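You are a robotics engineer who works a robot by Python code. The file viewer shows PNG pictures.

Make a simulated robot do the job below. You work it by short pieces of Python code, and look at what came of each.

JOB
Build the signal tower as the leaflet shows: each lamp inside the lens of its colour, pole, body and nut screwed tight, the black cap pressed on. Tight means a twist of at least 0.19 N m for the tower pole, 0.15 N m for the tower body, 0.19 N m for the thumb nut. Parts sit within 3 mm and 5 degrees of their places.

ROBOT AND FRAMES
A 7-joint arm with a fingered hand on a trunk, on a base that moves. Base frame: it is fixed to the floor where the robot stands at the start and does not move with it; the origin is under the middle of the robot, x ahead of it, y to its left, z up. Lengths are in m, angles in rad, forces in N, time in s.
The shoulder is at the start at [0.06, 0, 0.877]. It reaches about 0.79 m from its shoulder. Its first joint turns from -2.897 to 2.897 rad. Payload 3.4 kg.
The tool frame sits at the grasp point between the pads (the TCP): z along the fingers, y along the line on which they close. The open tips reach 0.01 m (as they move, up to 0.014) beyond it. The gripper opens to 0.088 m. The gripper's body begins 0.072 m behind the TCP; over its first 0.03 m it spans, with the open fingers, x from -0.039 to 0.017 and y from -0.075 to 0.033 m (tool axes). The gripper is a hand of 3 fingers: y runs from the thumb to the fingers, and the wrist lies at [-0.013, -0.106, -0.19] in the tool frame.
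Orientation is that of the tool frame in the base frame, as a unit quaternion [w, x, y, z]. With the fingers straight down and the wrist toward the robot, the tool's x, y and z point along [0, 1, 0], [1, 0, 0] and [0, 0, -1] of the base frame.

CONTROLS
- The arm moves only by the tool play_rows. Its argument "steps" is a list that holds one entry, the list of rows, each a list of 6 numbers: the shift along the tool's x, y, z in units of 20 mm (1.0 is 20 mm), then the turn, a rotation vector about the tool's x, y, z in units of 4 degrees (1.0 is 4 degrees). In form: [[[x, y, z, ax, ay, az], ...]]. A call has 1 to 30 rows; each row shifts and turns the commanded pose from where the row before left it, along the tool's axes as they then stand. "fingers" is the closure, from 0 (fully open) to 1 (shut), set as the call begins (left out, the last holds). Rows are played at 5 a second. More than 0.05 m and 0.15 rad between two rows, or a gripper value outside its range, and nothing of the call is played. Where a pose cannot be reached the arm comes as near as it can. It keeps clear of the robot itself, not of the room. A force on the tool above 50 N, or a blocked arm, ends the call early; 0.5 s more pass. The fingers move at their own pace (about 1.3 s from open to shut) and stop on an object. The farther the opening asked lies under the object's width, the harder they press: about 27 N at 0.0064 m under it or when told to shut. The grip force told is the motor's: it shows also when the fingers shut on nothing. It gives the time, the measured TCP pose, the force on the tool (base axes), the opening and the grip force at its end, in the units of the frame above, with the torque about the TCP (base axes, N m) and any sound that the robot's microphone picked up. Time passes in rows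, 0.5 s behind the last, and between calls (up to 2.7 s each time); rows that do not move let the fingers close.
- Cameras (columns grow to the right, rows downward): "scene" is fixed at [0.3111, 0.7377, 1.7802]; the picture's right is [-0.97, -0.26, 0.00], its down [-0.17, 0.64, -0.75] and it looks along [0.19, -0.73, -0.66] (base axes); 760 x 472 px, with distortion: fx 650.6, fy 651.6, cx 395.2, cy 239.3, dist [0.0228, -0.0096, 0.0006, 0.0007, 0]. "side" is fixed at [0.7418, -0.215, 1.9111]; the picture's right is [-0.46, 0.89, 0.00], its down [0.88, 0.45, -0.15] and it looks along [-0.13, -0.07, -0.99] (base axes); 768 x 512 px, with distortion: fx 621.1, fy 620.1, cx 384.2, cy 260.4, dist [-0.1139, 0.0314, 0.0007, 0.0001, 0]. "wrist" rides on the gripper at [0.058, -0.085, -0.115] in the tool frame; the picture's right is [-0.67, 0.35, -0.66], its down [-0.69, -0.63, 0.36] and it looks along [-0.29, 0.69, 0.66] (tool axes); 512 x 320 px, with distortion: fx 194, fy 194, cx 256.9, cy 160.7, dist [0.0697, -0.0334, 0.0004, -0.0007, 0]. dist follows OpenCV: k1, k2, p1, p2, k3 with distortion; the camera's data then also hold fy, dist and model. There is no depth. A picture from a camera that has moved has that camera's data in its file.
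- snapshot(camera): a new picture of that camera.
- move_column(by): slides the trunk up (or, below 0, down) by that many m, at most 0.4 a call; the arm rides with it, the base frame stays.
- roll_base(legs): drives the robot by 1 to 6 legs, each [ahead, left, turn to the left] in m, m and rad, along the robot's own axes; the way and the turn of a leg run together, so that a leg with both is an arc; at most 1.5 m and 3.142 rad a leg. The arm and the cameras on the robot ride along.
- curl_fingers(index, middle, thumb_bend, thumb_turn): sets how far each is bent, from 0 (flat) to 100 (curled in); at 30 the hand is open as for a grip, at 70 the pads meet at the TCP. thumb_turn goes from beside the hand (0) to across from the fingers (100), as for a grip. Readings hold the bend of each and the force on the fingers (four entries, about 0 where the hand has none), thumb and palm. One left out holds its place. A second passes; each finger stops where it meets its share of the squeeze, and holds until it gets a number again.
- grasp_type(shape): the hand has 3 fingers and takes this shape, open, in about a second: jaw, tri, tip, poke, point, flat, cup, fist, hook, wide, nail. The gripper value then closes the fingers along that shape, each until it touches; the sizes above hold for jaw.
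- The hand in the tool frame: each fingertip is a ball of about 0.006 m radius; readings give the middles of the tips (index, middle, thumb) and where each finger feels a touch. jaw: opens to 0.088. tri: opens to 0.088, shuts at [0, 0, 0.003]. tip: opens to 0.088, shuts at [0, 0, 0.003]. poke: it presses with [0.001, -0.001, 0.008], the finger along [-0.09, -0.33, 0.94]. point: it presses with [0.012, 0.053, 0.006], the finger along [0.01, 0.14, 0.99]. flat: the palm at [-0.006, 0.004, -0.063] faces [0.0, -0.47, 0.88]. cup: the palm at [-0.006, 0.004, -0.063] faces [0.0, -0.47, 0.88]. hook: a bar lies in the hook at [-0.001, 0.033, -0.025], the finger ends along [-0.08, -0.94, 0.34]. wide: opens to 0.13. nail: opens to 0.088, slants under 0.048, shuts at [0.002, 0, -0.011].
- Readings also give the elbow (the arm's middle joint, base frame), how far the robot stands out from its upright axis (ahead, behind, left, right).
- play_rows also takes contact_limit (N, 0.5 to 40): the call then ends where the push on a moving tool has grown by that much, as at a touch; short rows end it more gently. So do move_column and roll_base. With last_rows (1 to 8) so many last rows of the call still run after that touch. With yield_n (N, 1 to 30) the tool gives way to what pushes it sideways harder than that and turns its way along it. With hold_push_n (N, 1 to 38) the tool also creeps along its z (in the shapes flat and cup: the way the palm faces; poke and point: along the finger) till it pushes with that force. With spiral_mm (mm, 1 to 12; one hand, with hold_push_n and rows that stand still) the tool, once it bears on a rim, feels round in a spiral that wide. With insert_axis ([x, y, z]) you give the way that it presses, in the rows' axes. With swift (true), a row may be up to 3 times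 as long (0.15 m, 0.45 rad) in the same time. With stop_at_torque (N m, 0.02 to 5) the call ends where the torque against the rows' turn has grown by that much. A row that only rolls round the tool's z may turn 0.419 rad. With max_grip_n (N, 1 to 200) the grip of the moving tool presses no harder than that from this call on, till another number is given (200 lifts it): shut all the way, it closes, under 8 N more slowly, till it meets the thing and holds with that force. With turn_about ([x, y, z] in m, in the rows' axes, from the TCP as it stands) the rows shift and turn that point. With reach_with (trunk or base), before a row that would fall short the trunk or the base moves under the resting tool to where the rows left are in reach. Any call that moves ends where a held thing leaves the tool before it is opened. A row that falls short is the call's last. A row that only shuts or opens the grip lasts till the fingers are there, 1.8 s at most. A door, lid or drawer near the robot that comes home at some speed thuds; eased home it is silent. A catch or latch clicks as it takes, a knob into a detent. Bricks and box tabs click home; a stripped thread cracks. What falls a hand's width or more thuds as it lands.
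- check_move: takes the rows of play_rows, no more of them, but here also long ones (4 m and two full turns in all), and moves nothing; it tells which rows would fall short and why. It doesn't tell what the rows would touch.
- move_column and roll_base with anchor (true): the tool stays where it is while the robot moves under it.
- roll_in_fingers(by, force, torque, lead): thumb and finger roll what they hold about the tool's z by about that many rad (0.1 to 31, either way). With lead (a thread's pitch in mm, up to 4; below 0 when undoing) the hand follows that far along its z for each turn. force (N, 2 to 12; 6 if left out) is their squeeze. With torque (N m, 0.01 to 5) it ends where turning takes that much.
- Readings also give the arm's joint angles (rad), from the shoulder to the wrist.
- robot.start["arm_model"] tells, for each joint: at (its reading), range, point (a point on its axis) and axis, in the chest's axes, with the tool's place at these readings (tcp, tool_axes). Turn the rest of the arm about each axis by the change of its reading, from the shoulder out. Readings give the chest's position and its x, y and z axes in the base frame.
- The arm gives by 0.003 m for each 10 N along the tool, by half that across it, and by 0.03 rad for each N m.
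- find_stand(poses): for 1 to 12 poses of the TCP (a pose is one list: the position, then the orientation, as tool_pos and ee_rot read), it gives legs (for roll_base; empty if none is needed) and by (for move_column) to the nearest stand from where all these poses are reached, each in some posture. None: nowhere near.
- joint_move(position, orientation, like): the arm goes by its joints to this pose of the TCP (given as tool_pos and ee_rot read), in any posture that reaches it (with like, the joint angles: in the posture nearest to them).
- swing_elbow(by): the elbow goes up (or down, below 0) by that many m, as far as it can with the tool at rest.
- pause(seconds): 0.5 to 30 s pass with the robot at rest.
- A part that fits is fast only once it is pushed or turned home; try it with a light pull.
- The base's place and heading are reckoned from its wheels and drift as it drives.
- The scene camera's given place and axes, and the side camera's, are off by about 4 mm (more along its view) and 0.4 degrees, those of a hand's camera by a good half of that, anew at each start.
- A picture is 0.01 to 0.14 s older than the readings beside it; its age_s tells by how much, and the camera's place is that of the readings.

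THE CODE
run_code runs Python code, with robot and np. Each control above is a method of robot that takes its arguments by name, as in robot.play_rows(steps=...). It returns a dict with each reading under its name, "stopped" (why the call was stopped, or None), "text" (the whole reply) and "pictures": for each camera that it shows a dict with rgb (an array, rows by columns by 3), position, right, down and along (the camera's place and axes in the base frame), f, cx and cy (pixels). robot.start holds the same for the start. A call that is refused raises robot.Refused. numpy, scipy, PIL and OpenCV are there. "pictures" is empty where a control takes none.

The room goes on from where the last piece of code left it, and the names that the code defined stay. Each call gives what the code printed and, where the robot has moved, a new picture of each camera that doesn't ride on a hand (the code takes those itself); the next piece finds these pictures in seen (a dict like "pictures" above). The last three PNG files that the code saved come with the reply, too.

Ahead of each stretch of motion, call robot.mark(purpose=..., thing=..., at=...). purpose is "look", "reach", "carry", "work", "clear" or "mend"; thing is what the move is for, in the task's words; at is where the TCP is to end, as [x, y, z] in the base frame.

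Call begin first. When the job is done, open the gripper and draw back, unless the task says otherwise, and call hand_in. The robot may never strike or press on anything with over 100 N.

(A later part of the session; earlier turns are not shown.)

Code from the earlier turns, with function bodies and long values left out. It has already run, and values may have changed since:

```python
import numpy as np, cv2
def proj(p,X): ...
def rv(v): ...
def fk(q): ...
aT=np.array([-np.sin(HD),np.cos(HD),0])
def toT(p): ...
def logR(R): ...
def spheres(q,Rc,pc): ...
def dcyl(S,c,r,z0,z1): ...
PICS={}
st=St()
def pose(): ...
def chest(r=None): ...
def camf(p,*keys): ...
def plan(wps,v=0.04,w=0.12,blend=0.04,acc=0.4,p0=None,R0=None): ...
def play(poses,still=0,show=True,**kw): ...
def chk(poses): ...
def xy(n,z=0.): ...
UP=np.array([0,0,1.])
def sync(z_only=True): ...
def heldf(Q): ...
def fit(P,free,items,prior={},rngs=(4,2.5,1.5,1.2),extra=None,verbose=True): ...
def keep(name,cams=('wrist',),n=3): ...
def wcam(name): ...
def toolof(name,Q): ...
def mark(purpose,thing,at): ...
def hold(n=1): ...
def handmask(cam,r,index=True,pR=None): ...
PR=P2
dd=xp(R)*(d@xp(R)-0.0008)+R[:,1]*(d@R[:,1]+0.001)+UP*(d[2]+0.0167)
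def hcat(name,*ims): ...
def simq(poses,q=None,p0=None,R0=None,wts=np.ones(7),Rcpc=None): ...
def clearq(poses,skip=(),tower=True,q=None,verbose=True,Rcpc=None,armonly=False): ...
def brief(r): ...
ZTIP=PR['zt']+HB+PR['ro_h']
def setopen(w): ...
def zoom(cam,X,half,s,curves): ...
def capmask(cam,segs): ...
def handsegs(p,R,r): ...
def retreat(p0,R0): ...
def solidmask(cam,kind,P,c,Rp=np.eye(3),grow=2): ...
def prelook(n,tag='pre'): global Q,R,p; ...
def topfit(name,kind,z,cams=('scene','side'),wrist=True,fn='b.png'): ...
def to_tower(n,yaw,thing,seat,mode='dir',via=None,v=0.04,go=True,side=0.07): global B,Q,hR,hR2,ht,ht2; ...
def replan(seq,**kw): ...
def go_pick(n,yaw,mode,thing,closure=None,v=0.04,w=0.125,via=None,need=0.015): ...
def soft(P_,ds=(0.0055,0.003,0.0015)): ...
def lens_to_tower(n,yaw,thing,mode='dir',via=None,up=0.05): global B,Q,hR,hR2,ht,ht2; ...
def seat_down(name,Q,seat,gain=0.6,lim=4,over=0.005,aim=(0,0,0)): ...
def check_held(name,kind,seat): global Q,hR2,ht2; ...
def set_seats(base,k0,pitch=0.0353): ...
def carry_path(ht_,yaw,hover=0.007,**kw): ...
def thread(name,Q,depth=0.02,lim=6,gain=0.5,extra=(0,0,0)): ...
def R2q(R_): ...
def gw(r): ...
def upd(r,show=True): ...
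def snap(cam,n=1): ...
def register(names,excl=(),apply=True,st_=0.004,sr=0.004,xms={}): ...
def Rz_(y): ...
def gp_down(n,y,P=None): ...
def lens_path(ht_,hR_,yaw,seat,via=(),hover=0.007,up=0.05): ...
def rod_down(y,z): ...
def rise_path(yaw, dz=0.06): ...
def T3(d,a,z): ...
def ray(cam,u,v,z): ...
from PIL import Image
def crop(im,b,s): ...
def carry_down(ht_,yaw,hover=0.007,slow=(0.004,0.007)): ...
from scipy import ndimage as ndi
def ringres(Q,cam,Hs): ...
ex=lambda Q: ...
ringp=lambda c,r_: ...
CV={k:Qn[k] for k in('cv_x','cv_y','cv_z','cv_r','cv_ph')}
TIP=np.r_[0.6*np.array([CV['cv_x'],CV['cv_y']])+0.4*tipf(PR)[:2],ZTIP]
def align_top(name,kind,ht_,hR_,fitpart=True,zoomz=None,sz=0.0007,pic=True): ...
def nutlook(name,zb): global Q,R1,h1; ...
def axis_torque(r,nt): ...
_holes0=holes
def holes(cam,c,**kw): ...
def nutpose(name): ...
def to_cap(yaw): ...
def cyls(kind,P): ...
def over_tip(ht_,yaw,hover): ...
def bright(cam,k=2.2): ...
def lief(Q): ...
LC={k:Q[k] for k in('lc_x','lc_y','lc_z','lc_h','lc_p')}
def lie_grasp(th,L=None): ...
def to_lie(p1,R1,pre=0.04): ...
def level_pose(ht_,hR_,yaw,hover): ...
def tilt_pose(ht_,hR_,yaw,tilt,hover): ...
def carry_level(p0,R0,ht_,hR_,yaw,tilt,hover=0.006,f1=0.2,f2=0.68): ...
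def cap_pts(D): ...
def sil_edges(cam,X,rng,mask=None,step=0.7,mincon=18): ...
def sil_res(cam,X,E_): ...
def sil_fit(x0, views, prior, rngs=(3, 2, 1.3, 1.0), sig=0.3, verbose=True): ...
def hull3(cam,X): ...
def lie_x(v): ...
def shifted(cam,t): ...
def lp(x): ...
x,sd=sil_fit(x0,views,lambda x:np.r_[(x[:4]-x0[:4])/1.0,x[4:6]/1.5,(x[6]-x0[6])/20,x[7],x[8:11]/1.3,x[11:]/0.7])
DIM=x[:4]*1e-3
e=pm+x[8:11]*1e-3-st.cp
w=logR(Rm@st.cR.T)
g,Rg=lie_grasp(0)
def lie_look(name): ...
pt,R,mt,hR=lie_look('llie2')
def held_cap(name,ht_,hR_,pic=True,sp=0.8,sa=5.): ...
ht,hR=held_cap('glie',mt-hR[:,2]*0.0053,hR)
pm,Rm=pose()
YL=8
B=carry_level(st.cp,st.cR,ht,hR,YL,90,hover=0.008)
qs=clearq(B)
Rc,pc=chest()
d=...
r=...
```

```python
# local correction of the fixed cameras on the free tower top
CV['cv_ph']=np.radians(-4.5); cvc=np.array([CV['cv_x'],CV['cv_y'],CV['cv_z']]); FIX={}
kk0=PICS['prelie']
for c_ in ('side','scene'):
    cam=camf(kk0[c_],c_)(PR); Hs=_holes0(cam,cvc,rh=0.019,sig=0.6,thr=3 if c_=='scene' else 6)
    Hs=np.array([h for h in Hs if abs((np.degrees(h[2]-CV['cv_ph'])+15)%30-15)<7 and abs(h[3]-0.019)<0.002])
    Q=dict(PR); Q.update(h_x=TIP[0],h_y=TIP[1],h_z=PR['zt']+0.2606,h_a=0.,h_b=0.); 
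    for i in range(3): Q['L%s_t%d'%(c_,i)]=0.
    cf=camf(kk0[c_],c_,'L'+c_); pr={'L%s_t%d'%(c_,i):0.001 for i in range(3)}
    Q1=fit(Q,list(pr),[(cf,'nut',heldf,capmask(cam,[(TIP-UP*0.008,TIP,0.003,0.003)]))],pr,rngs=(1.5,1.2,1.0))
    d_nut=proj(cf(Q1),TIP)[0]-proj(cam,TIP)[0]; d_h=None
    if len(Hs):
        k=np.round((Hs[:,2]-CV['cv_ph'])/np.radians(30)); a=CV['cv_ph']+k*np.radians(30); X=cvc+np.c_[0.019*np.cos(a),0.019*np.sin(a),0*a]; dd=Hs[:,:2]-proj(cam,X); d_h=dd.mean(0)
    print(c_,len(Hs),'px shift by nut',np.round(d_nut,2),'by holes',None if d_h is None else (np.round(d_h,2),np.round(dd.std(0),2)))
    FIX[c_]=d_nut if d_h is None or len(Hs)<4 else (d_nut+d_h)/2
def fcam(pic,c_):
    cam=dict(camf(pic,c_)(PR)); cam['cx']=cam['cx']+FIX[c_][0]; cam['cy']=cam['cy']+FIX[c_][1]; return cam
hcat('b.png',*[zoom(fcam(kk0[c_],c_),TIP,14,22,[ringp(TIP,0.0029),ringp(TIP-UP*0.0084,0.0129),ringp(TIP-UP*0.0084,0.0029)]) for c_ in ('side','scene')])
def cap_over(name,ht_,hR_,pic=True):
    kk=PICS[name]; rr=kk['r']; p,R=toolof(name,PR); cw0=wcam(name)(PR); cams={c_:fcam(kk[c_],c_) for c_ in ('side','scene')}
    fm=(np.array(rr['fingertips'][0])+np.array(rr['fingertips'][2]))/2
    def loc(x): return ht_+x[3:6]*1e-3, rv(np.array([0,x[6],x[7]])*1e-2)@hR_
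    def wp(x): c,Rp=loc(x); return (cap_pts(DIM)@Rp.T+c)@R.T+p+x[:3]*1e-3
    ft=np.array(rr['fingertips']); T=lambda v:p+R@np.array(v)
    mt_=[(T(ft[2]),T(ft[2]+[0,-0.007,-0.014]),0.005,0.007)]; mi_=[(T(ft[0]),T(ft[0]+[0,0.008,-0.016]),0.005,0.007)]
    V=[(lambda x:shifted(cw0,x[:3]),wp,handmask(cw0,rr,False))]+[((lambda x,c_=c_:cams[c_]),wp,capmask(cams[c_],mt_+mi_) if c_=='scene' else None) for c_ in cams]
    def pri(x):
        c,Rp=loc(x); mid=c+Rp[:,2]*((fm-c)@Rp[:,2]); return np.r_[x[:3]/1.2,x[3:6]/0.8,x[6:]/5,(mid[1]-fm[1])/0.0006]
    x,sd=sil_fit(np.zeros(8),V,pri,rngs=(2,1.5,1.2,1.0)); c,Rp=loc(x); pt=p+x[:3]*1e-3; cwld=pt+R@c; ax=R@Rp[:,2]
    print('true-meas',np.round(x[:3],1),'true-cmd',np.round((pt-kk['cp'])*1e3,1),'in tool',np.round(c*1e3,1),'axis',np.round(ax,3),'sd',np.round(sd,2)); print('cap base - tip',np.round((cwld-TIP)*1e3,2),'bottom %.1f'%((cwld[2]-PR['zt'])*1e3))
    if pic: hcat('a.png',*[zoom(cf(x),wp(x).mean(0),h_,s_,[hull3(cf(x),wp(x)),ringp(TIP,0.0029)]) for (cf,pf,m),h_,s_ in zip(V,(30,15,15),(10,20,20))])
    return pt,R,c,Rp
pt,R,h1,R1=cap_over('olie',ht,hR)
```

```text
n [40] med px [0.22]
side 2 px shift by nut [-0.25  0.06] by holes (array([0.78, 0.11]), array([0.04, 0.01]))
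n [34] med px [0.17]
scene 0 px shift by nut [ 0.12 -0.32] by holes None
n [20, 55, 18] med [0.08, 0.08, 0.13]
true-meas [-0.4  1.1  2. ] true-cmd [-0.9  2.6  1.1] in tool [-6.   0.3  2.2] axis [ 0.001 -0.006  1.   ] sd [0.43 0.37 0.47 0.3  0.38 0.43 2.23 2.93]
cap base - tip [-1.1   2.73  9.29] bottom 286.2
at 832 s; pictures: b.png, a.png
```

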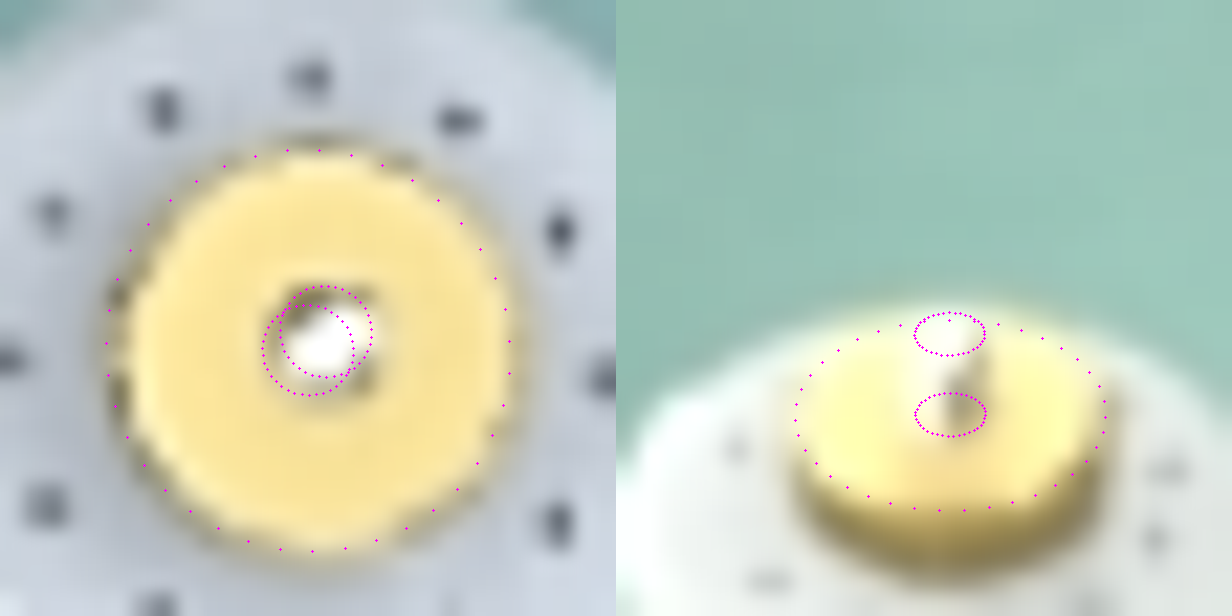

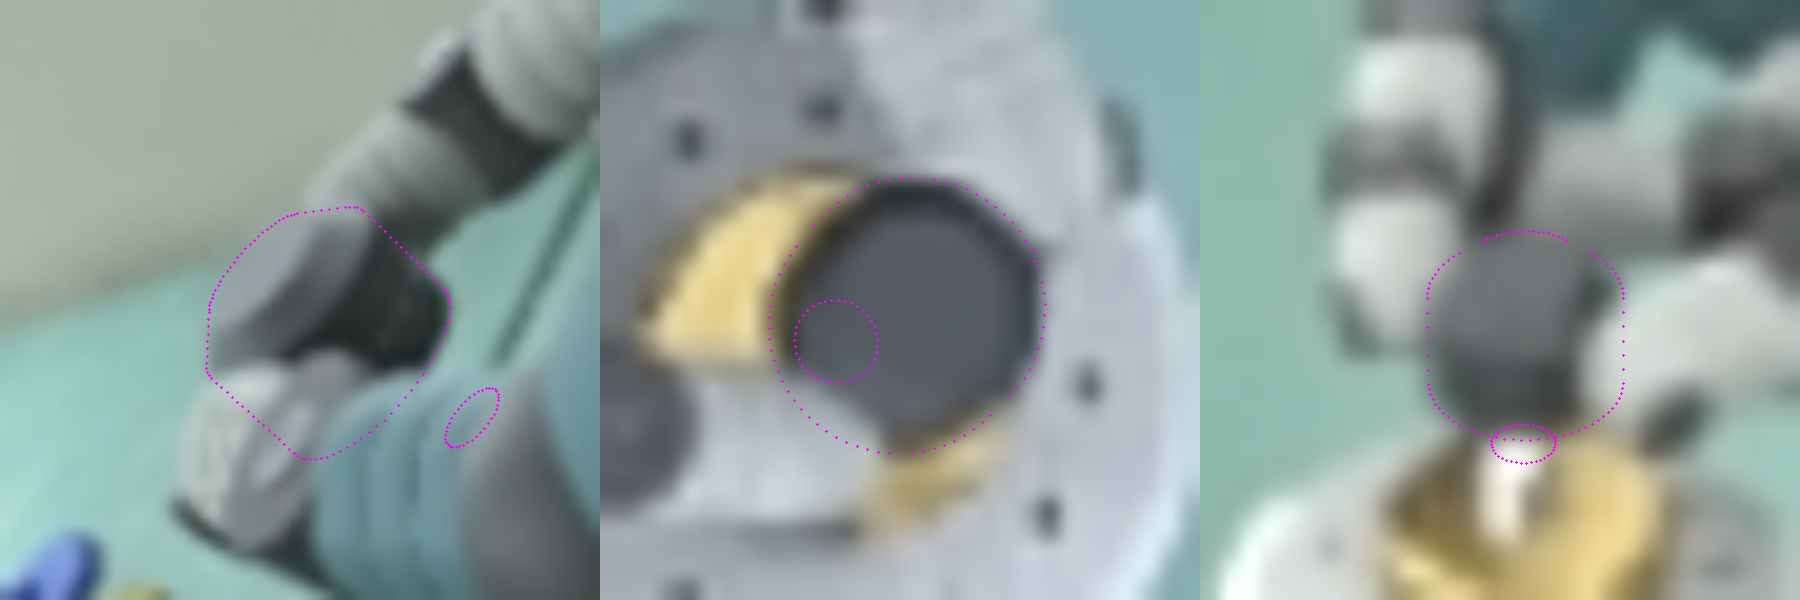

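```python
cam=camf(kk0['side'],'side')(PR); im=cam['rgb'].astype(float).mean(2); a=CV['cv_ph']+np.arange(12)*np.radians(30); X=cvc+np.c_[0.019*np.cos(a),0.019*np.sin(a),0*a]; U=proj(cam,X); dd=[]
for u,v in U:
    i,j=int(round(v)),int(round(u)); P_=im[i-2:i+3,j-2:j+3]; w=np.clip(np.percentile(P_,70)-P_-6,0,None); yy,xx=np.mgrid[i-2:i+3,j-2:j+3]; dd.append([(w*xx).sum()/w.sum()-u,(w*yy).sum()/w.sum()-v])
dd=np.array(dd); print(np.round(dd.mean(0),2),np.round(dd.std(0),2))
u,v=proj(cam,TIP-UP*0.0084)[0]; i,j=int(round(v)),int(round(u)); P_=cam['rgb'][i-13:i+14,j-13:j+14].astype(float); yl=np.clip((P_[...,0]-170)/60,0,1)*(P_[...,0]-P_[...,2]>25); yl=np.maximum(yl,ndi.binary_fill_holes(yl>0.6)&(np.hypot(*np.mgrid[-13:14,-13:14])<6)); yy,xx=np.mgrid[i-13:i+14,j-13:j+14]
dn=np.array([(yl*xx).sum()/yl.sum()-u,(yl*yy).sum()/yl.sum()-v]); print('nut face',np.round(dn,2))
FIX['side']=(dd.mean(0)+dn)/2
pt,R,h1,R1=cap_over('olie',ht,hR)
```

```text
[0.59 0.09] [0.29 0.27]
nut face [0.41 0.1 ]
n [22, 55, 17] med [0.09, 0.08, 0.12]
true-meas [-0.   0.2  1.5] true-cmd [-0.6  1.7  0.6] in tool [-6.1  0.3  2.2] axis [-0.001  0.001  1.   ] sd [0.43 0.37 0.47 0.3  0.38 0.43 2.22 2.92]
cap base - tip [-0.8   1.81  8.64] bottom 285.6
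at 832 s; pictures: a.png
```

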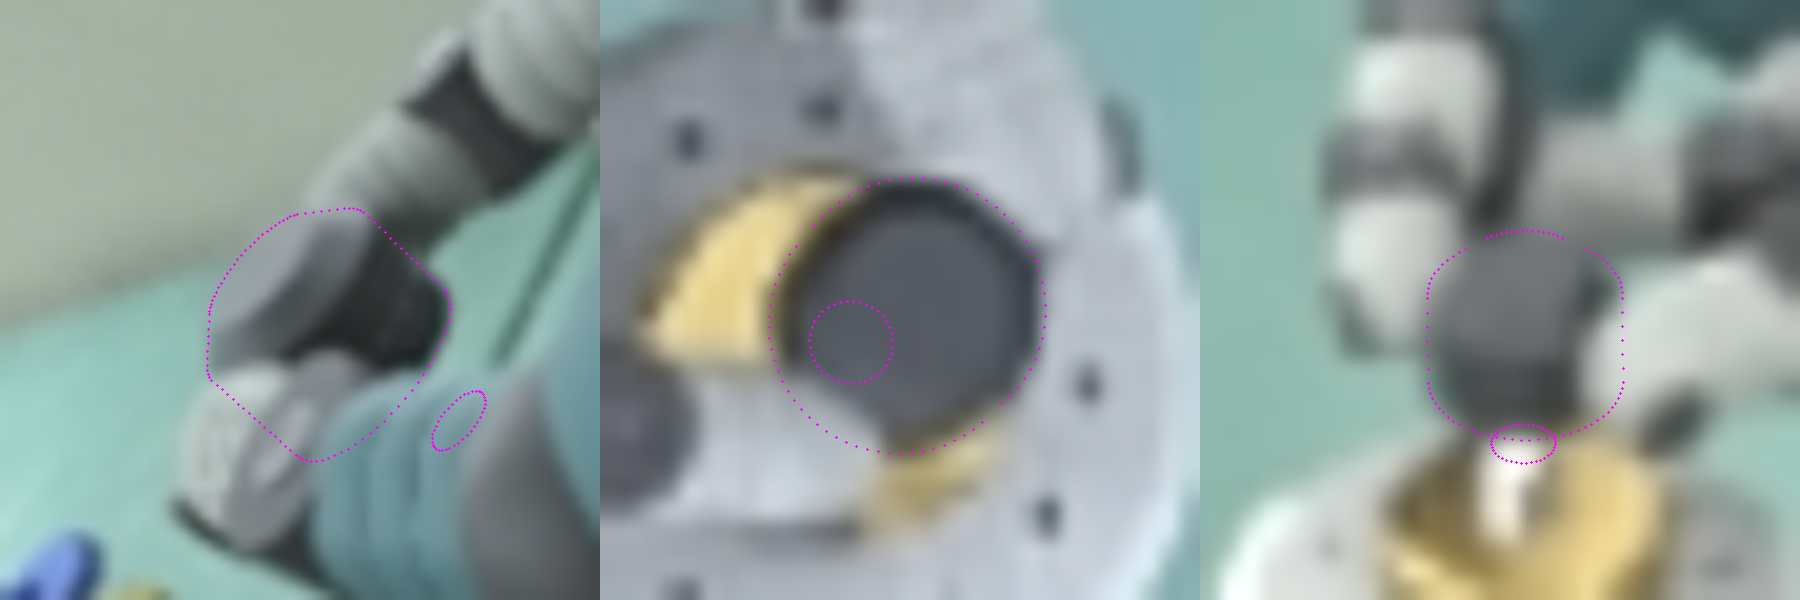

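```python
ht=h1; off=pt+R@ht-TIP; e=pt-st.cp
gain=0.6; d=-(off-(1-gain)*e); d[2]+=0.0022; st.cp=st.cp+e*gain; print('move',d*1e3)
r=play([(st.cp+d*np.array([0.7,0.7,0.4]),st.cR),(st.cp+d*np.array([1,1,0.8]),st.cR),(st.cp+d,st.cR)],show=False,contact_limit=3); brief(r); print(r.get('touch'),r['fingertips'])
keep('olie2',cams=('wrist','side','scene'),n=8); pt,R,h1,R1=cap_over('olie2',ht,hR)
```

```text
move [ 0.5789 -1.1302 -6.2123]
rows 3 meas-cmd mm [-0.1  1.  -2. ] mrad [ 5.5 -3.5  1.2]
  t 832.7 stop None | F [-0.7, 0.3, 0.4] M [0.02, -0.03, -0.01] fing [5.6, 0.0, 0.0, 0.0, 5.6, 0.0] w 0.0129 yaw 8 z 1.0647 []
[[0.0, 0.0105, 0.0031], None, [0.0001, -0.0076, 0.0032]] [[0.0, 0.0134, 0.0024], [-0.0068, -0.0018, -0.049], [0.0008, -0.0129, 0.0019]]
n [24, 54, 17] med [0.18, 0.07, 0.06]
true-meas [1.  0.5 1.5] true-cmd [ 0.3  0.9 -0.4] in tool [-6.3  0.3  2.3] axis [0.006 0.007 1.   ] sd [0.44 0.38 0.5  0.33 0.36 0.42 2.47 3.14]
cap base - tip [0.39 1.   1.62] bottom 278.5
at 833 s; pictures: scene, side, a.png
```

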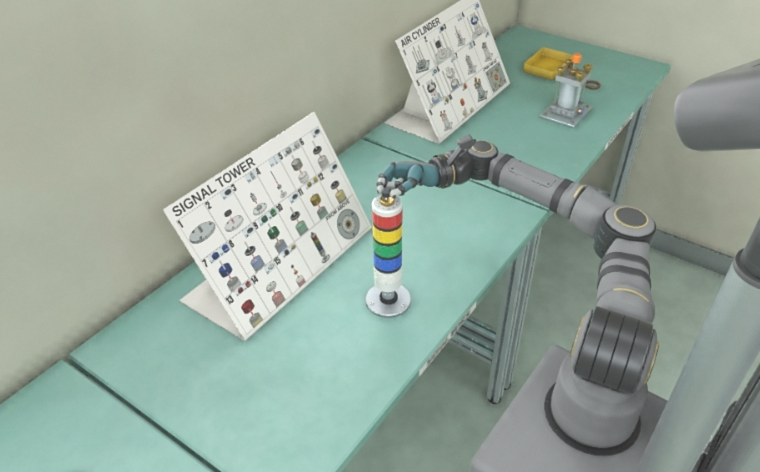

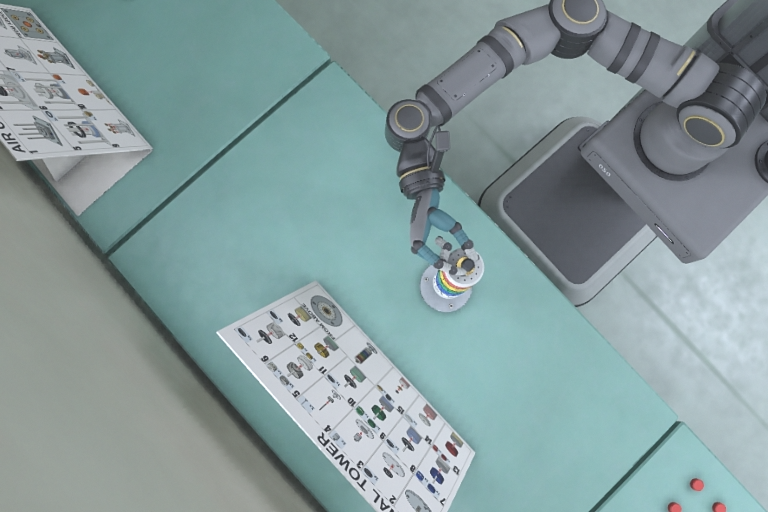

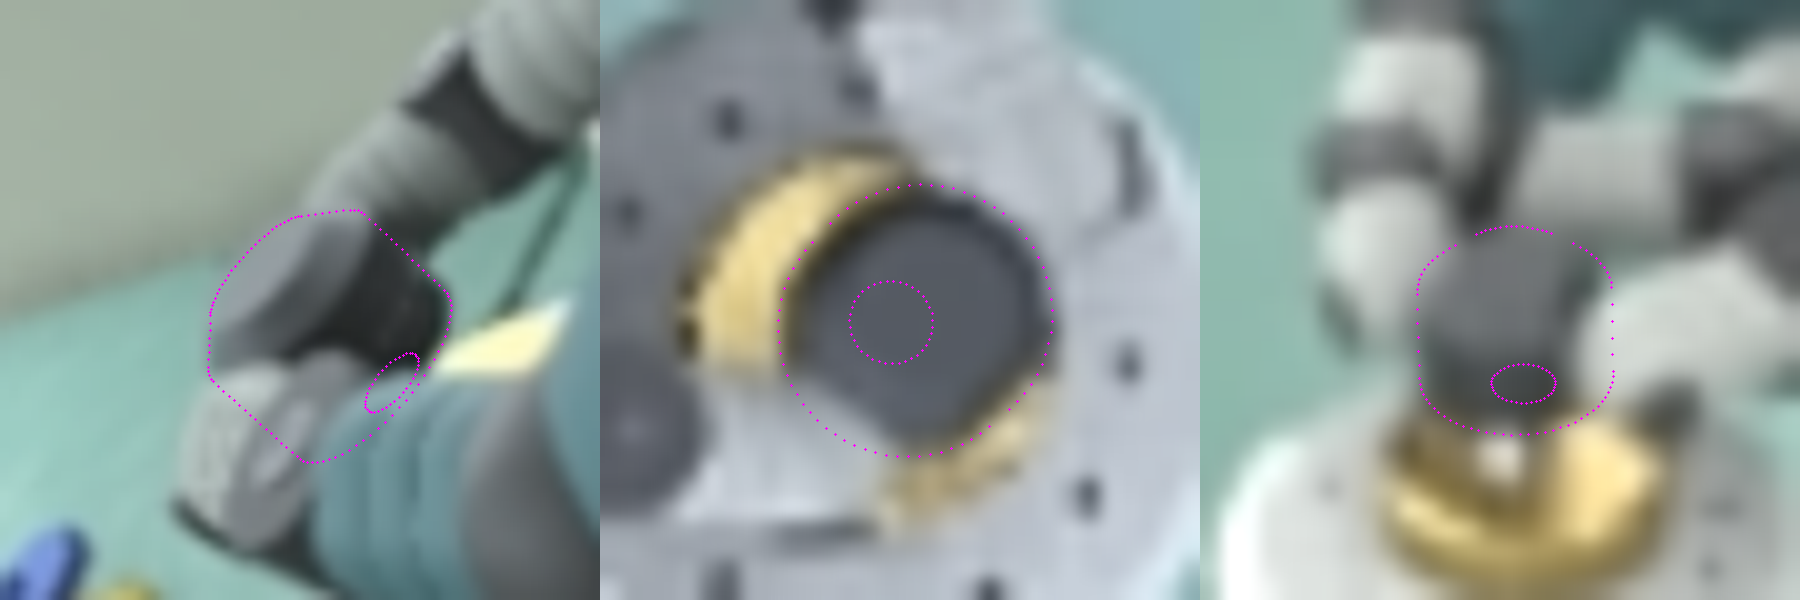

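```python
ht=(ht+h1)/2; st.cp=st.cp+(pt-st.cp)*0.7
d=np.array([-0.0004,-0.001,0]); zs=[0.0002,0.0008]+[0.0008+0.0011*(i+1) for i in range(9)]
r=play([(st.cp+d*(0.8 if i==0 else 1)-UP*z,st.cR) for i,z in enumerate(zs)],contact_limit=2.5,show=False); brief(r)
if r['stopped']: sync()
print(r['touch'],r['fingertips'],r['text'][-150:])
keep('slie',cams=('wrist','side','scene'),n=8); pt,R,h1,R1=cap_over('slie',ht,hR)
```

```text
rows 11 meas-cmd mm [0.7 0.4 4.7] mrad [ 5.5 -3.5  1.2]
  t 835.3 stop stopped in row 10: the force on the tool changed by as much as was asked; the commanded pose now lies on the row's line, as far along as the tool got | F [0.0, -0.3, 0.8] M [-0.01, 0.01, -0.02] fing [5.5, 0.0, 0.0, 0.0, 5.9, 0.0] w 0.0139 yaw 8 z 1.0604 []
[[0.0001, 0.0096, 0.003], None, [0.0001, -0.0075, 0.0029]] [[0.0, 0.0134, 0.0024], [-0.0068, -0.0018, -0.049], [0.0008, -0.0129, 0.0019]] 
stopped in row 10: the force on the tool changed by as much as was asked; the commanded pose now lies on the row's line, as far along as the tool got
n [25, 55, 5] med [0.19, 0.08, 0.27]
true-meas [ 0.5  0.3 -0.1] true-cmd [-0.2 -0.2 -0.7] in tool [-5.9  0.3  2.7] axis [0.008 0.019 1.   ] sd [0.48 0.37 0.9  0.31 0.36 0.42 2.43 3.23]
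cap base - tip [-0.18 -0.1  -4.65] bottom 272.3
at 835 s; pictures: scene, side, a.png
```

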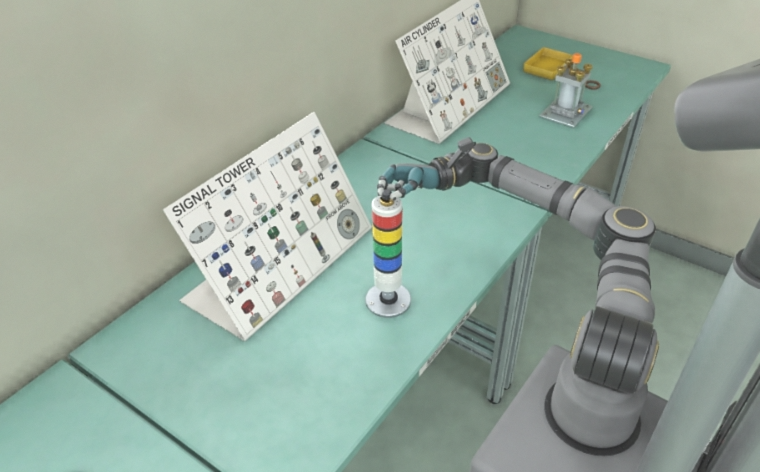

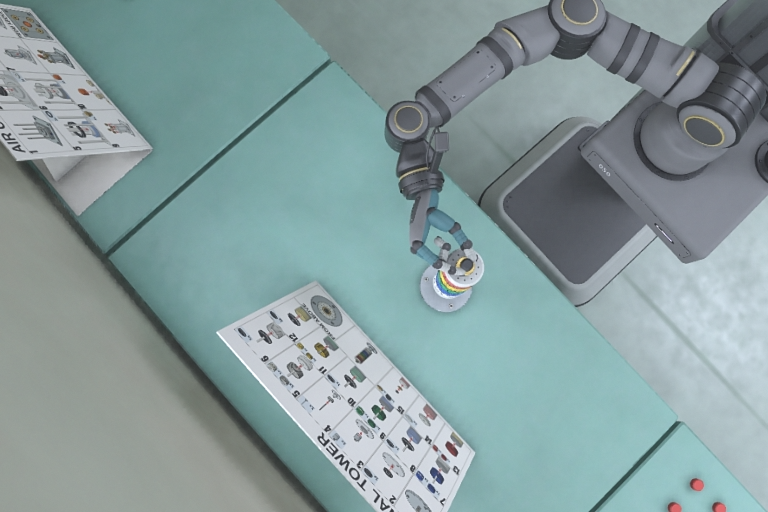

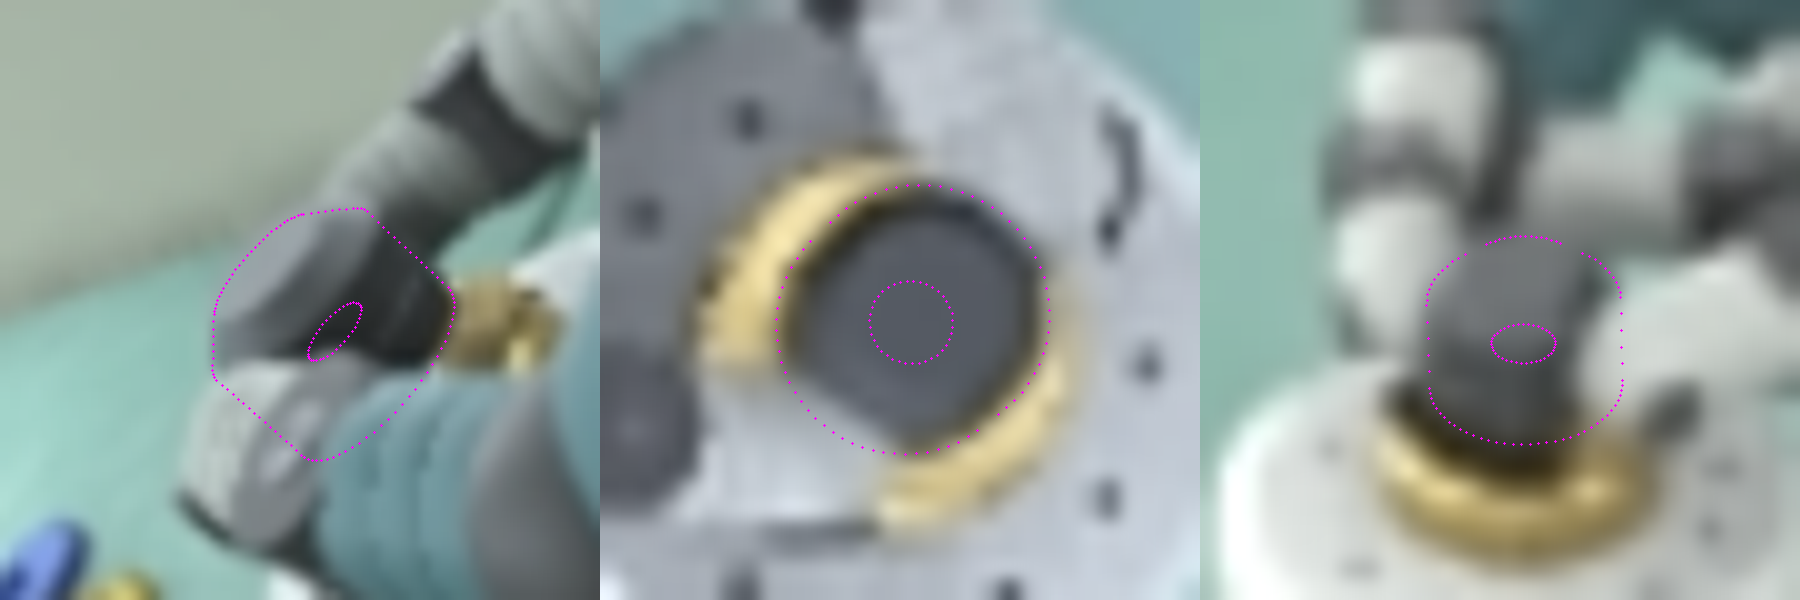

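```python
FD=np.array([-0.09,-0.33,0.94]); FD/=np.linalg.norm(FD); PK=np.array([0.001,-0.001,0.008])
def Rpoke(y):
    R_=Rz_(y); a=R_@FD; w=np.cross(a,-UP); n=np.linalg.norm(w); return rv(w/n*np.arctan2(n,-a[2]))@R_
CTOP=np.r_[TIP[:2],PR['zt']+0.2728+0.0127]
YP=8; Rp_=Rpoke(YP); pre=CTOP+UP*0.03-Rp_@PK
setopen(0.04); w=logR(Rp_@st.cR.T)
W=hold(3)+[(st.cp+UP*0.003,st.cR),(st.cp+UP*0.011,st.cR)]
W+=plan([(W[-1][0]+UP*0.022,rv(w*0.12)@st.cR),(pre+UP*0.004,rv(w*0.6)@st.cR),(pre,Rp_)],p0=W[-1][0],R0=st.cR,v=0.02,w=0.115,blend=0.01,acc=0.5)
qs=clearq(W); print(np.round(np.array(qs)[4::4],2)); Rc,pc=chest()
print([round(dcyl(spheres(q_,Rc,pc),TIP,0.0088,0,CTOP[2]).min()*1e3) for q_ in qs])
print(np.round(simq([(pre-UP*0.045,Rp_)],qs[-1])[-1],2))
if chk(W):
    mark('clear','black cap',pre)
    r=play(W,fingers=0.55,show=False); brief(r); print(r['joint angles'])
    keep('capfree',cams=('wrist','side','scene'),n=8)
def cap_on(name,z0,pic=True,fn='a.png'):
    kk=PICS[name]; rr=kk['r']; Q,_,_=align_top(name,None,None,None); cw=wcam(name)(Q); p,R=toolof(name,Q); cams={c_:fcam(kk[c_],c_) for c_ in ('side','scene') if c_ in kk}
    def wp(x): return cap_pts(DIM)@rv(np.array([x[3],x[4],0])*1e-2).T+np.r_[TIP[:2],PR['zt']+z0]+x[:3]*1e-3
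    V=[(lambda x:cw,wp,handmask(cw,rr,True))]+[((lambda x,c_=c_:cams[c_]),wp,capmask(cams[c_],handsegs(p,R,rr))) for c_ in cams]
    x,sd=sil_fit(np.zeros(5),V,lambda x:np.r_[x[:2]/0.6,x[2]/3,x[3:]/6],rngs=(2.5,1.5,1.2,1.0))
    print('cap off',np.round(x[:2],2),'bottom %.1f'%(z0*1e3+x[2]),'tilt deg',np.round(np.degrees(x[3:]*1e-2),1),'sd',np.round(sd,2))
    if pic: hcat(fn,*[zoom(cf(x),wp(x).mean(0)-UP*0.004,h_,s_,[hull3(cf(x),wp(x)),ringp(TIP-UP*0.0084,0.0129)]) for (cf,pf,m),h_,s_ in zip(V,(25,15,15),(12,20,20))])
    return Q,z0+x[2]*1e-3
Q,zc=cap_on('capfree',0.2725)
```

```text
n 20 err 0 lim 0.48(j2) step 0.07 q [ 1.78  0.72  1.82  1.87 -0.6   0.52 -0.  ] sw -48 | tower 3(r0,s12), trod 15(r3,s12), leaf 220(r0,s3)
[[ 1.39  1.56  1.62  1.38 -0.03  1.09  0.06]
 [ 1.44  1.35  1.67  1.43 -0.16  1.02  0.02]
 [ 1.53  1.13  1.71  1.56 -0.32  0.89 -0.03]
 [ 1.66  0.9   1.77  1.74 -0.49  0.68 -0.04]]
[10, 10, 10, 10, 10, 11, 18, 23, 26, 27, 29, 30, 30, 30, 30, 29, 28, 27, 26, 25]
[ 1.77  0.72  1.73  1.97 -0.64  0.38  0.  ]
every row is in reach
rows 20 meas-cmd mm [-0.7  0.9 -1.7] mrad [0.  0.3 0.8]
  t 841.1 stop None | F [-0.1, 0.7, 0.1] M [0.03, -0.02, 0.0] fing [0.0, 0.1, 0.0, 0.0, 0.0, 0.0] w 0.0386 yaw 7 z 1.103 [('heard', 'snap')]
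[1.778, 0.712, 1.812, 1.873, -0.585, 0.513, -0.017]
n [19] med px [0.12]
holes 6 rms 0.07 phase -4.3 true-meas [ 0.4 -0.3 -1. ] true-cmd [-0.3  0.5 -2.8]
n [51, 0, 43] med [0.14, None, 0.15]
cap off [ 0.12 -0.35] bottom 272.5 tilt deg [0.8 0. ] sd [0.24 0.18 0.28 3.16 3.53]
at 841 s; pictures: scene, side, a.png
```

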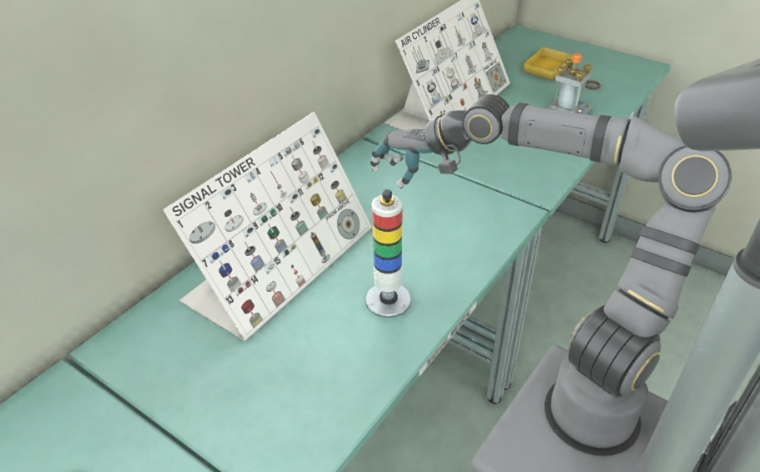

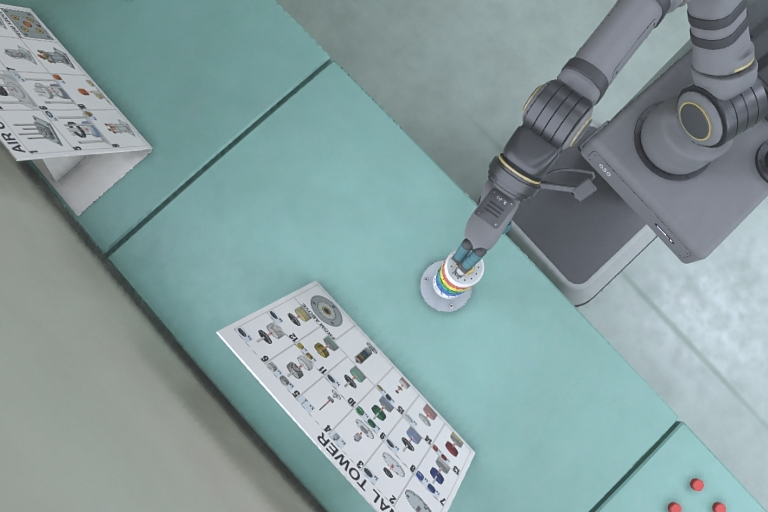

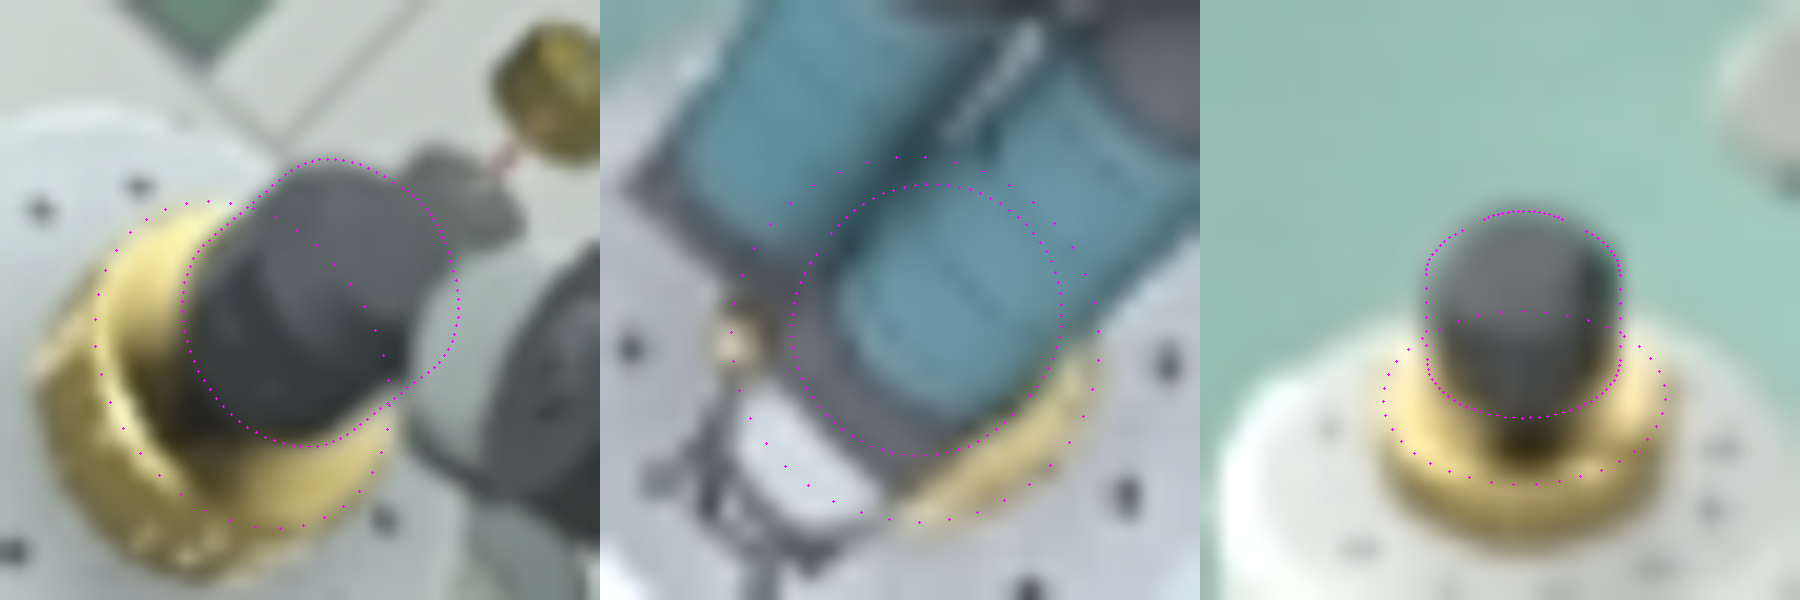

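```python
print(st.raw['text'])
best=[]
for nm in ('prenut','lnut','gnut','precap','lcap','gcap'):
    cam=wcam(nm)(PR); best.append(cam)
def leafpt(cam,u,v):
    # hit of a pixel ray with the leaflet's plane
    a=T3(0.312,0.5,PR['zt']); b=T3(0.462,0.5,1.044); n=np.cross(aT,b-a); o=np.array(cam['position']); d=ray(cam,u,v,o[2]-1.0)-o; 
    return o+d*((a-o)@n)/(d@n), (b-a)/np.linalg.norm(b-a)
X0,upv=leafpt(best[0],700/2.5,262/2.5)
T_=[]
for cam in best[:3]:
    gx,gy=np.meshgrid(np.linspace(0.025,-0.025,400),np.linspace(0.03,-0.07,800)); P3=X0+gx.reshape(-1,1)*aT+gy.reshape(-1,1)*upv
    uv=proj(cam,P3).astype(np.float32); T_.append(Image.fromarray(cv2.remap(cam['rgb'],uv[:,0].reshape(gx.shape),uv[:,1].reshape(gx.shape),cv2.INTER_CUBIC)))
hcat('a.png',*T_)
```

```text
time_s: 841.1
tool_pos: [0.5826, -0.1599, 1.103]
ee_rot: [0.101, 0.764, 0.621, 0.141]
contact_force: [-0.1, 0.7, 0.1]
moment: [0.03, -0.02, 0.0]
grip_width: 0.0386
grip_force: 0.1
shape: tip
bend: [51.0, 93.0, 52.0, 100.0]
finger forces: [0.0, 0.1, 0.0, 0.0, 0.0, 0.0]
fingertips: [[-0.0004, 0.0266, 0.0031], [-0.0072, -0.0031, -0.0401], [0.0012, -0.0259, 0.0033]]
joint angles: [1.778, 0.712, 1.812, 1.873, -0.585, 0.513, -0.017]
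elbow: [0.1162, -0.0765, 1.2427]
joints allow a turn about the tool's z of: [2.618, -1.92]
trunk travel left (down, up): [-0.513, 0.077]
robot x, y, heading: [0.1207, 0.1021, -0.36]
stands out: [0.56, 0.259, 0.26, 0.281]
chest position: [0.1211, 0.1032, 1.0401]
chest axes: [[0.9359, -0.3522, 0.0005], [0.3522, 0.9359, -0.0001], [-0.0004, 0.0003, 1.0]]
heard: snap
at 841 s; pictures: a.png
```

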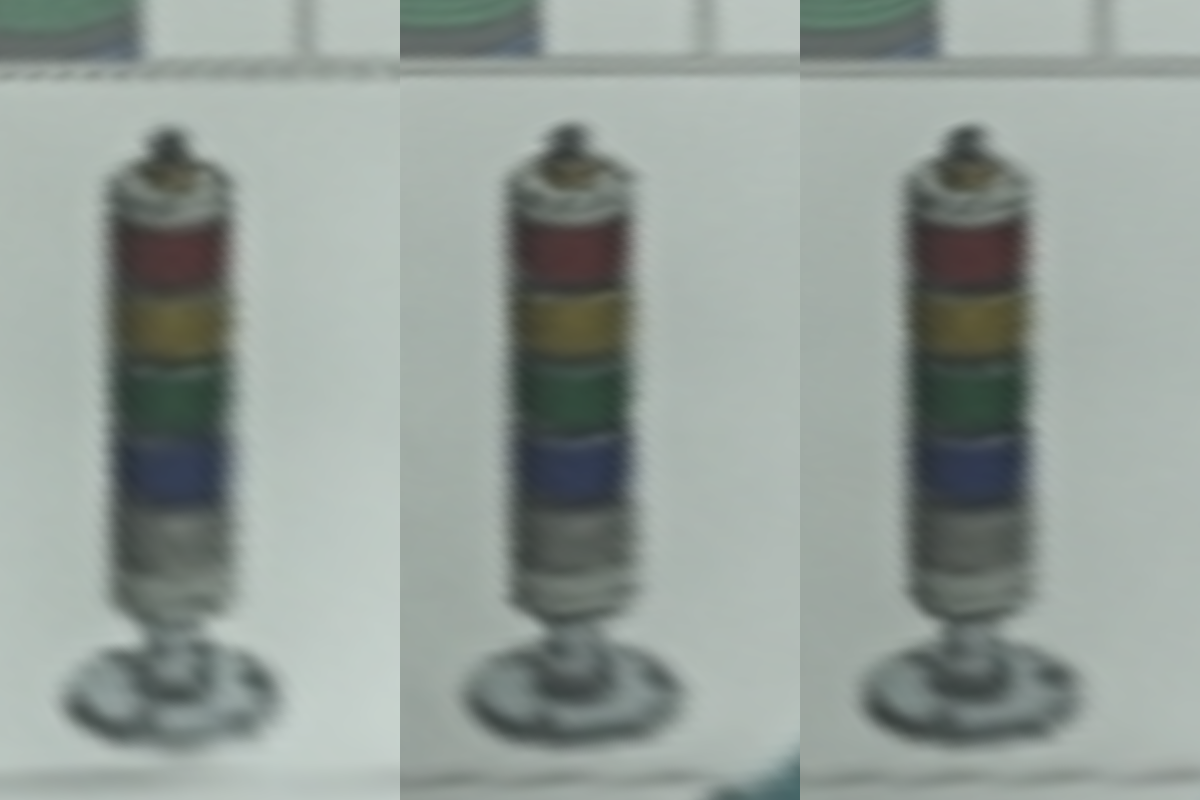

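```python
CTOP=np.r_[TIP[:2]+np.array([0.0001,-0.0003]),PR['zt']+0.2725+0.0127]
mark('reach','black cap',CTOP-st.cR@PK)
r=upd(robot.grasp_type(shape='poke'),False); brief(r); print(r['fingertips'],r['bend'])
p,R=toolof('capfree',Q); st.cp=st.cp+(p-st.cp)*0.5
tip=np.array(r['fingertips'][0]); print('lowest point in tool',np.round((tip+FD*0.006)*1e3,1))
PKm=(PK+tip+FD*0.006)/2
t=CTOP+UP*0.005-st.cR@PKm
r=play(plan([(t,None)],v=0.008,acc=0.45),show=False); brief(r); print(r['fingertips'])
keep('prepress',cams=('wrist','side','scene'),n=6); Q,zc=cap_on('prepress',0.2725); p,R=toolof('prepress',Q)
tip=np.array(r['fingertips'][0]); print('ball centre - cap top',np.round((p+R@tip-CTOP)*1e3,1),'press pt',np.round((p+R@PK-CTOP)*1e3,1))
```

```text
t 842.7 stop None | F [-0.5, 0.2, 0.2] M [0.0, 0.0, 0.01] fing [0.0, 0.0, 0.1, 0.0, 0.1, 0.1] w 0.0001 yaw 7 z 1.1031 []
[[0.0015, 0.0028, 0.0026], [-0.0076, -0.0019, -0.0356], [0.0114, 0.002, -0.0295]] [70.0, 90.0, 100.0, 90.0]
lowest point in tool [1.  0.8 8.2]
rows 5 meas-cmd mm [-0.  -0.4 -1.3] mrad [ 1.9  1.7 -0.1]
  t 844.3 stop None | F [0.2, 0.3, -0.5] M [-0.04, -0.01, 0.0] fing [0.0, 0.1, 0.0, 0.1, 0.0, 0.1] w 0.0001 yaw 7 z 1.078 []
[[0.0018, 0.0009, 0.0024], [-0.0081, -0.0028, -0.0385], [0.0047, -0.0029, -0.0343]]
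n [21] med px [0.19]
holes 4 rms 0.03 phase -4.4 true-meas [-0.3  0.9 -0.1] true-cmd [-0.4  0.6 -1.4]
n [73, 18, 31] med [0.22, 0.18, 0.17]
cap off [ 0.31 -0.36] bottom 272.3 tilt deg [0.8 1. ] sd [0.22 0.18 0.24 1.98 2.41]
ball centre - cap top [-1.2  1.   9.4] press pt [-1.2  0.8  3.5]
at 844 s; pictures: scene, side, a.png
```

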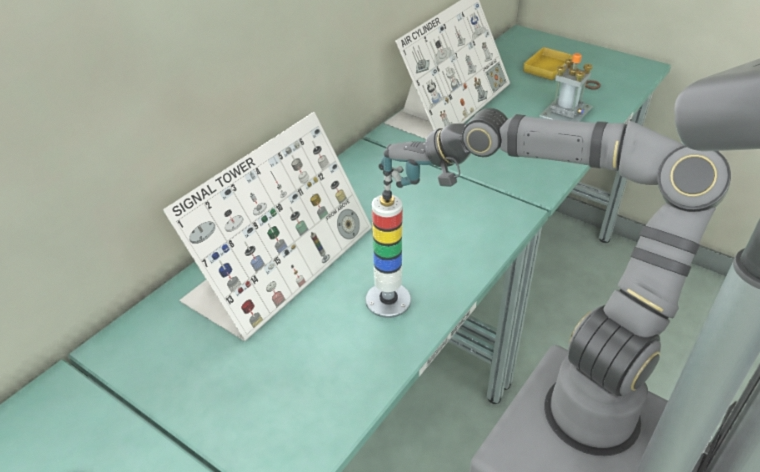

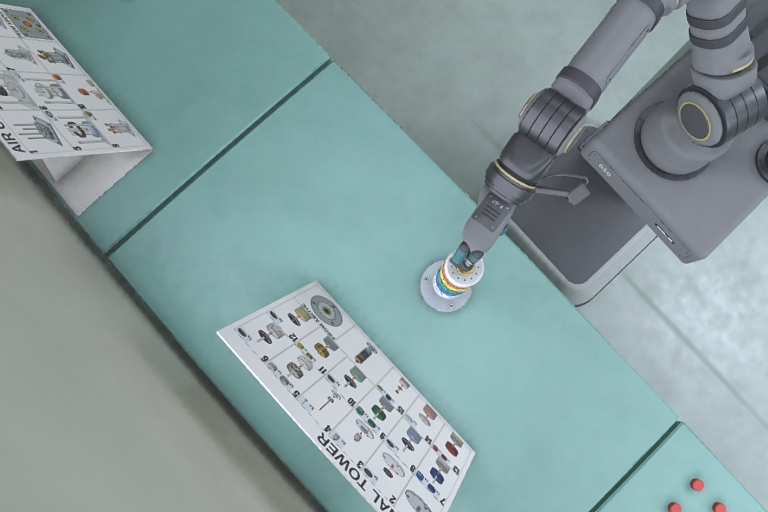

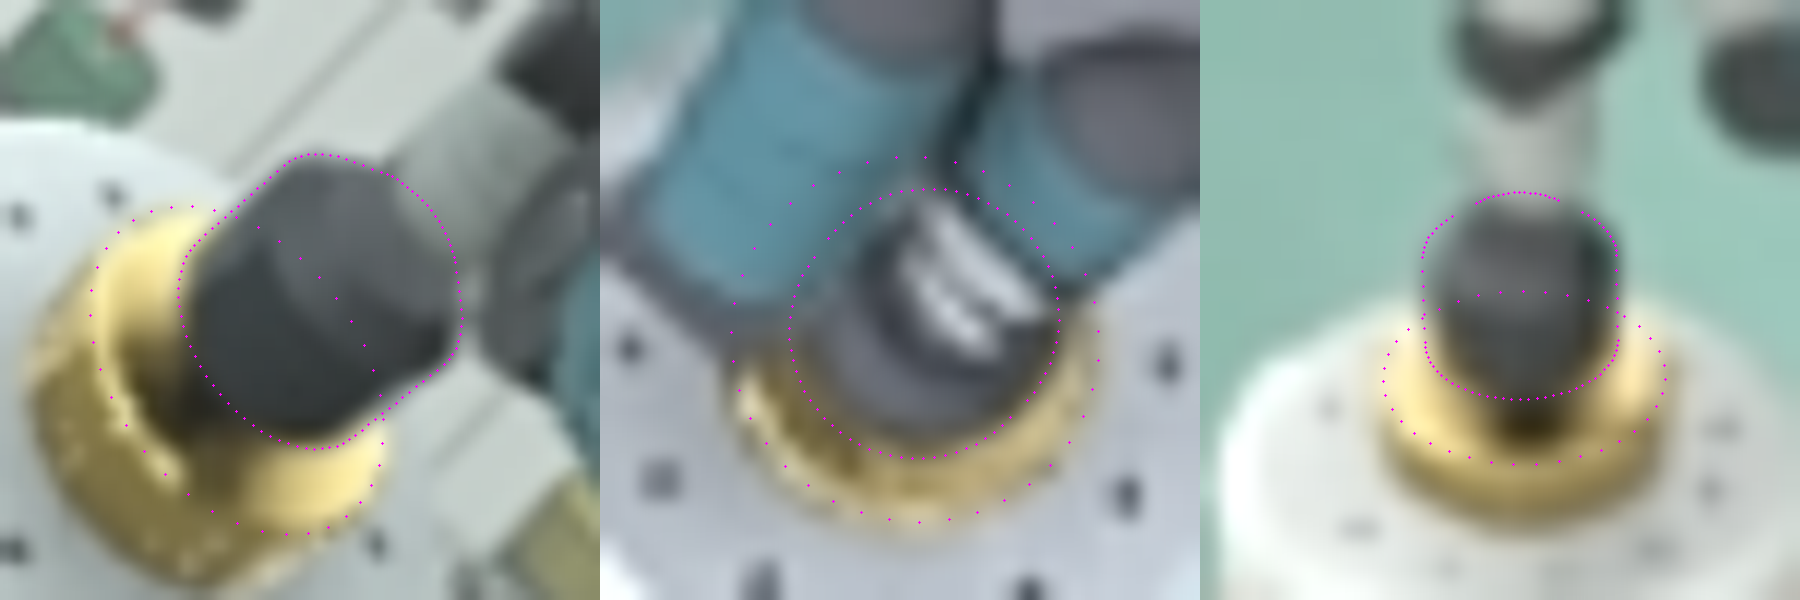

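```python
mark('work','black cap',st.cp-UP*0.005)
d=np.array([0.0006,-0.0006,0]); zs=np.cumsum([0.0012]*18)
r=play([(st.cp+d*min(1,0.6*(i+1))-UP*z,st.cR) for i,z in enumerate(zs)],contact_limit=20,show=False); brief(r)
if r['stopped']: sync()
print(r['touch'] if 'touch' in r else None,r['fingertips'],r['text'][-200:])
keep('press',cams=('wrist','side','scene'),n=6); Q,zc=cap_on('press',0.2715)
```

```text
rows 18 meas-cmd mm [ 0.2 -0.8 15.4] mrad [ -3.5 -10.7  -1.4]
  t 847.6 stop stopped in row 14: the force on the tool changed by as much as was asked; the commanded pose now lies on the row's line, as far along as the tool got | F [1.0, -1.3, 2.8] M [0.01, 0.01, 0.03] fing [3.4, 0.0, 0.1, 0.1, 0.0, 0.1] w 0.0001 yaw 7 z 1.0731 []
[[0.0014, 0.001, 0.0074], None, None] [[0.0018, 0.0001, 0.0024], [-0.0081, -0.0028, -0.0385], [0.0047, -0.0029, -0.0343]] 6], [0.3522, 0.9359, 0.0], [-0.0006, 0.0002, 1.0]]
stopped in row 14: the force on the tool changed by as much as was asked; the commanded pose now lies on the row's line, as far along as the tool got
n [22] med px [0.1]
holes 5 rms 0.03 phase -4.4 true-meas [0.3 0.2 0.6] true-cmd [ 0.4 -0.6  0.6]
n [62, 20, 27] med [0.31, 0.21, 0.11]
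cap off [ 0.22 -0.2 ] bottom 272.6 tilt deg [-0.6 -0.8] sd [0.23 0.2  0.26 2.05 2.58]
at 848 s; pictures: scene, side, a.png
```

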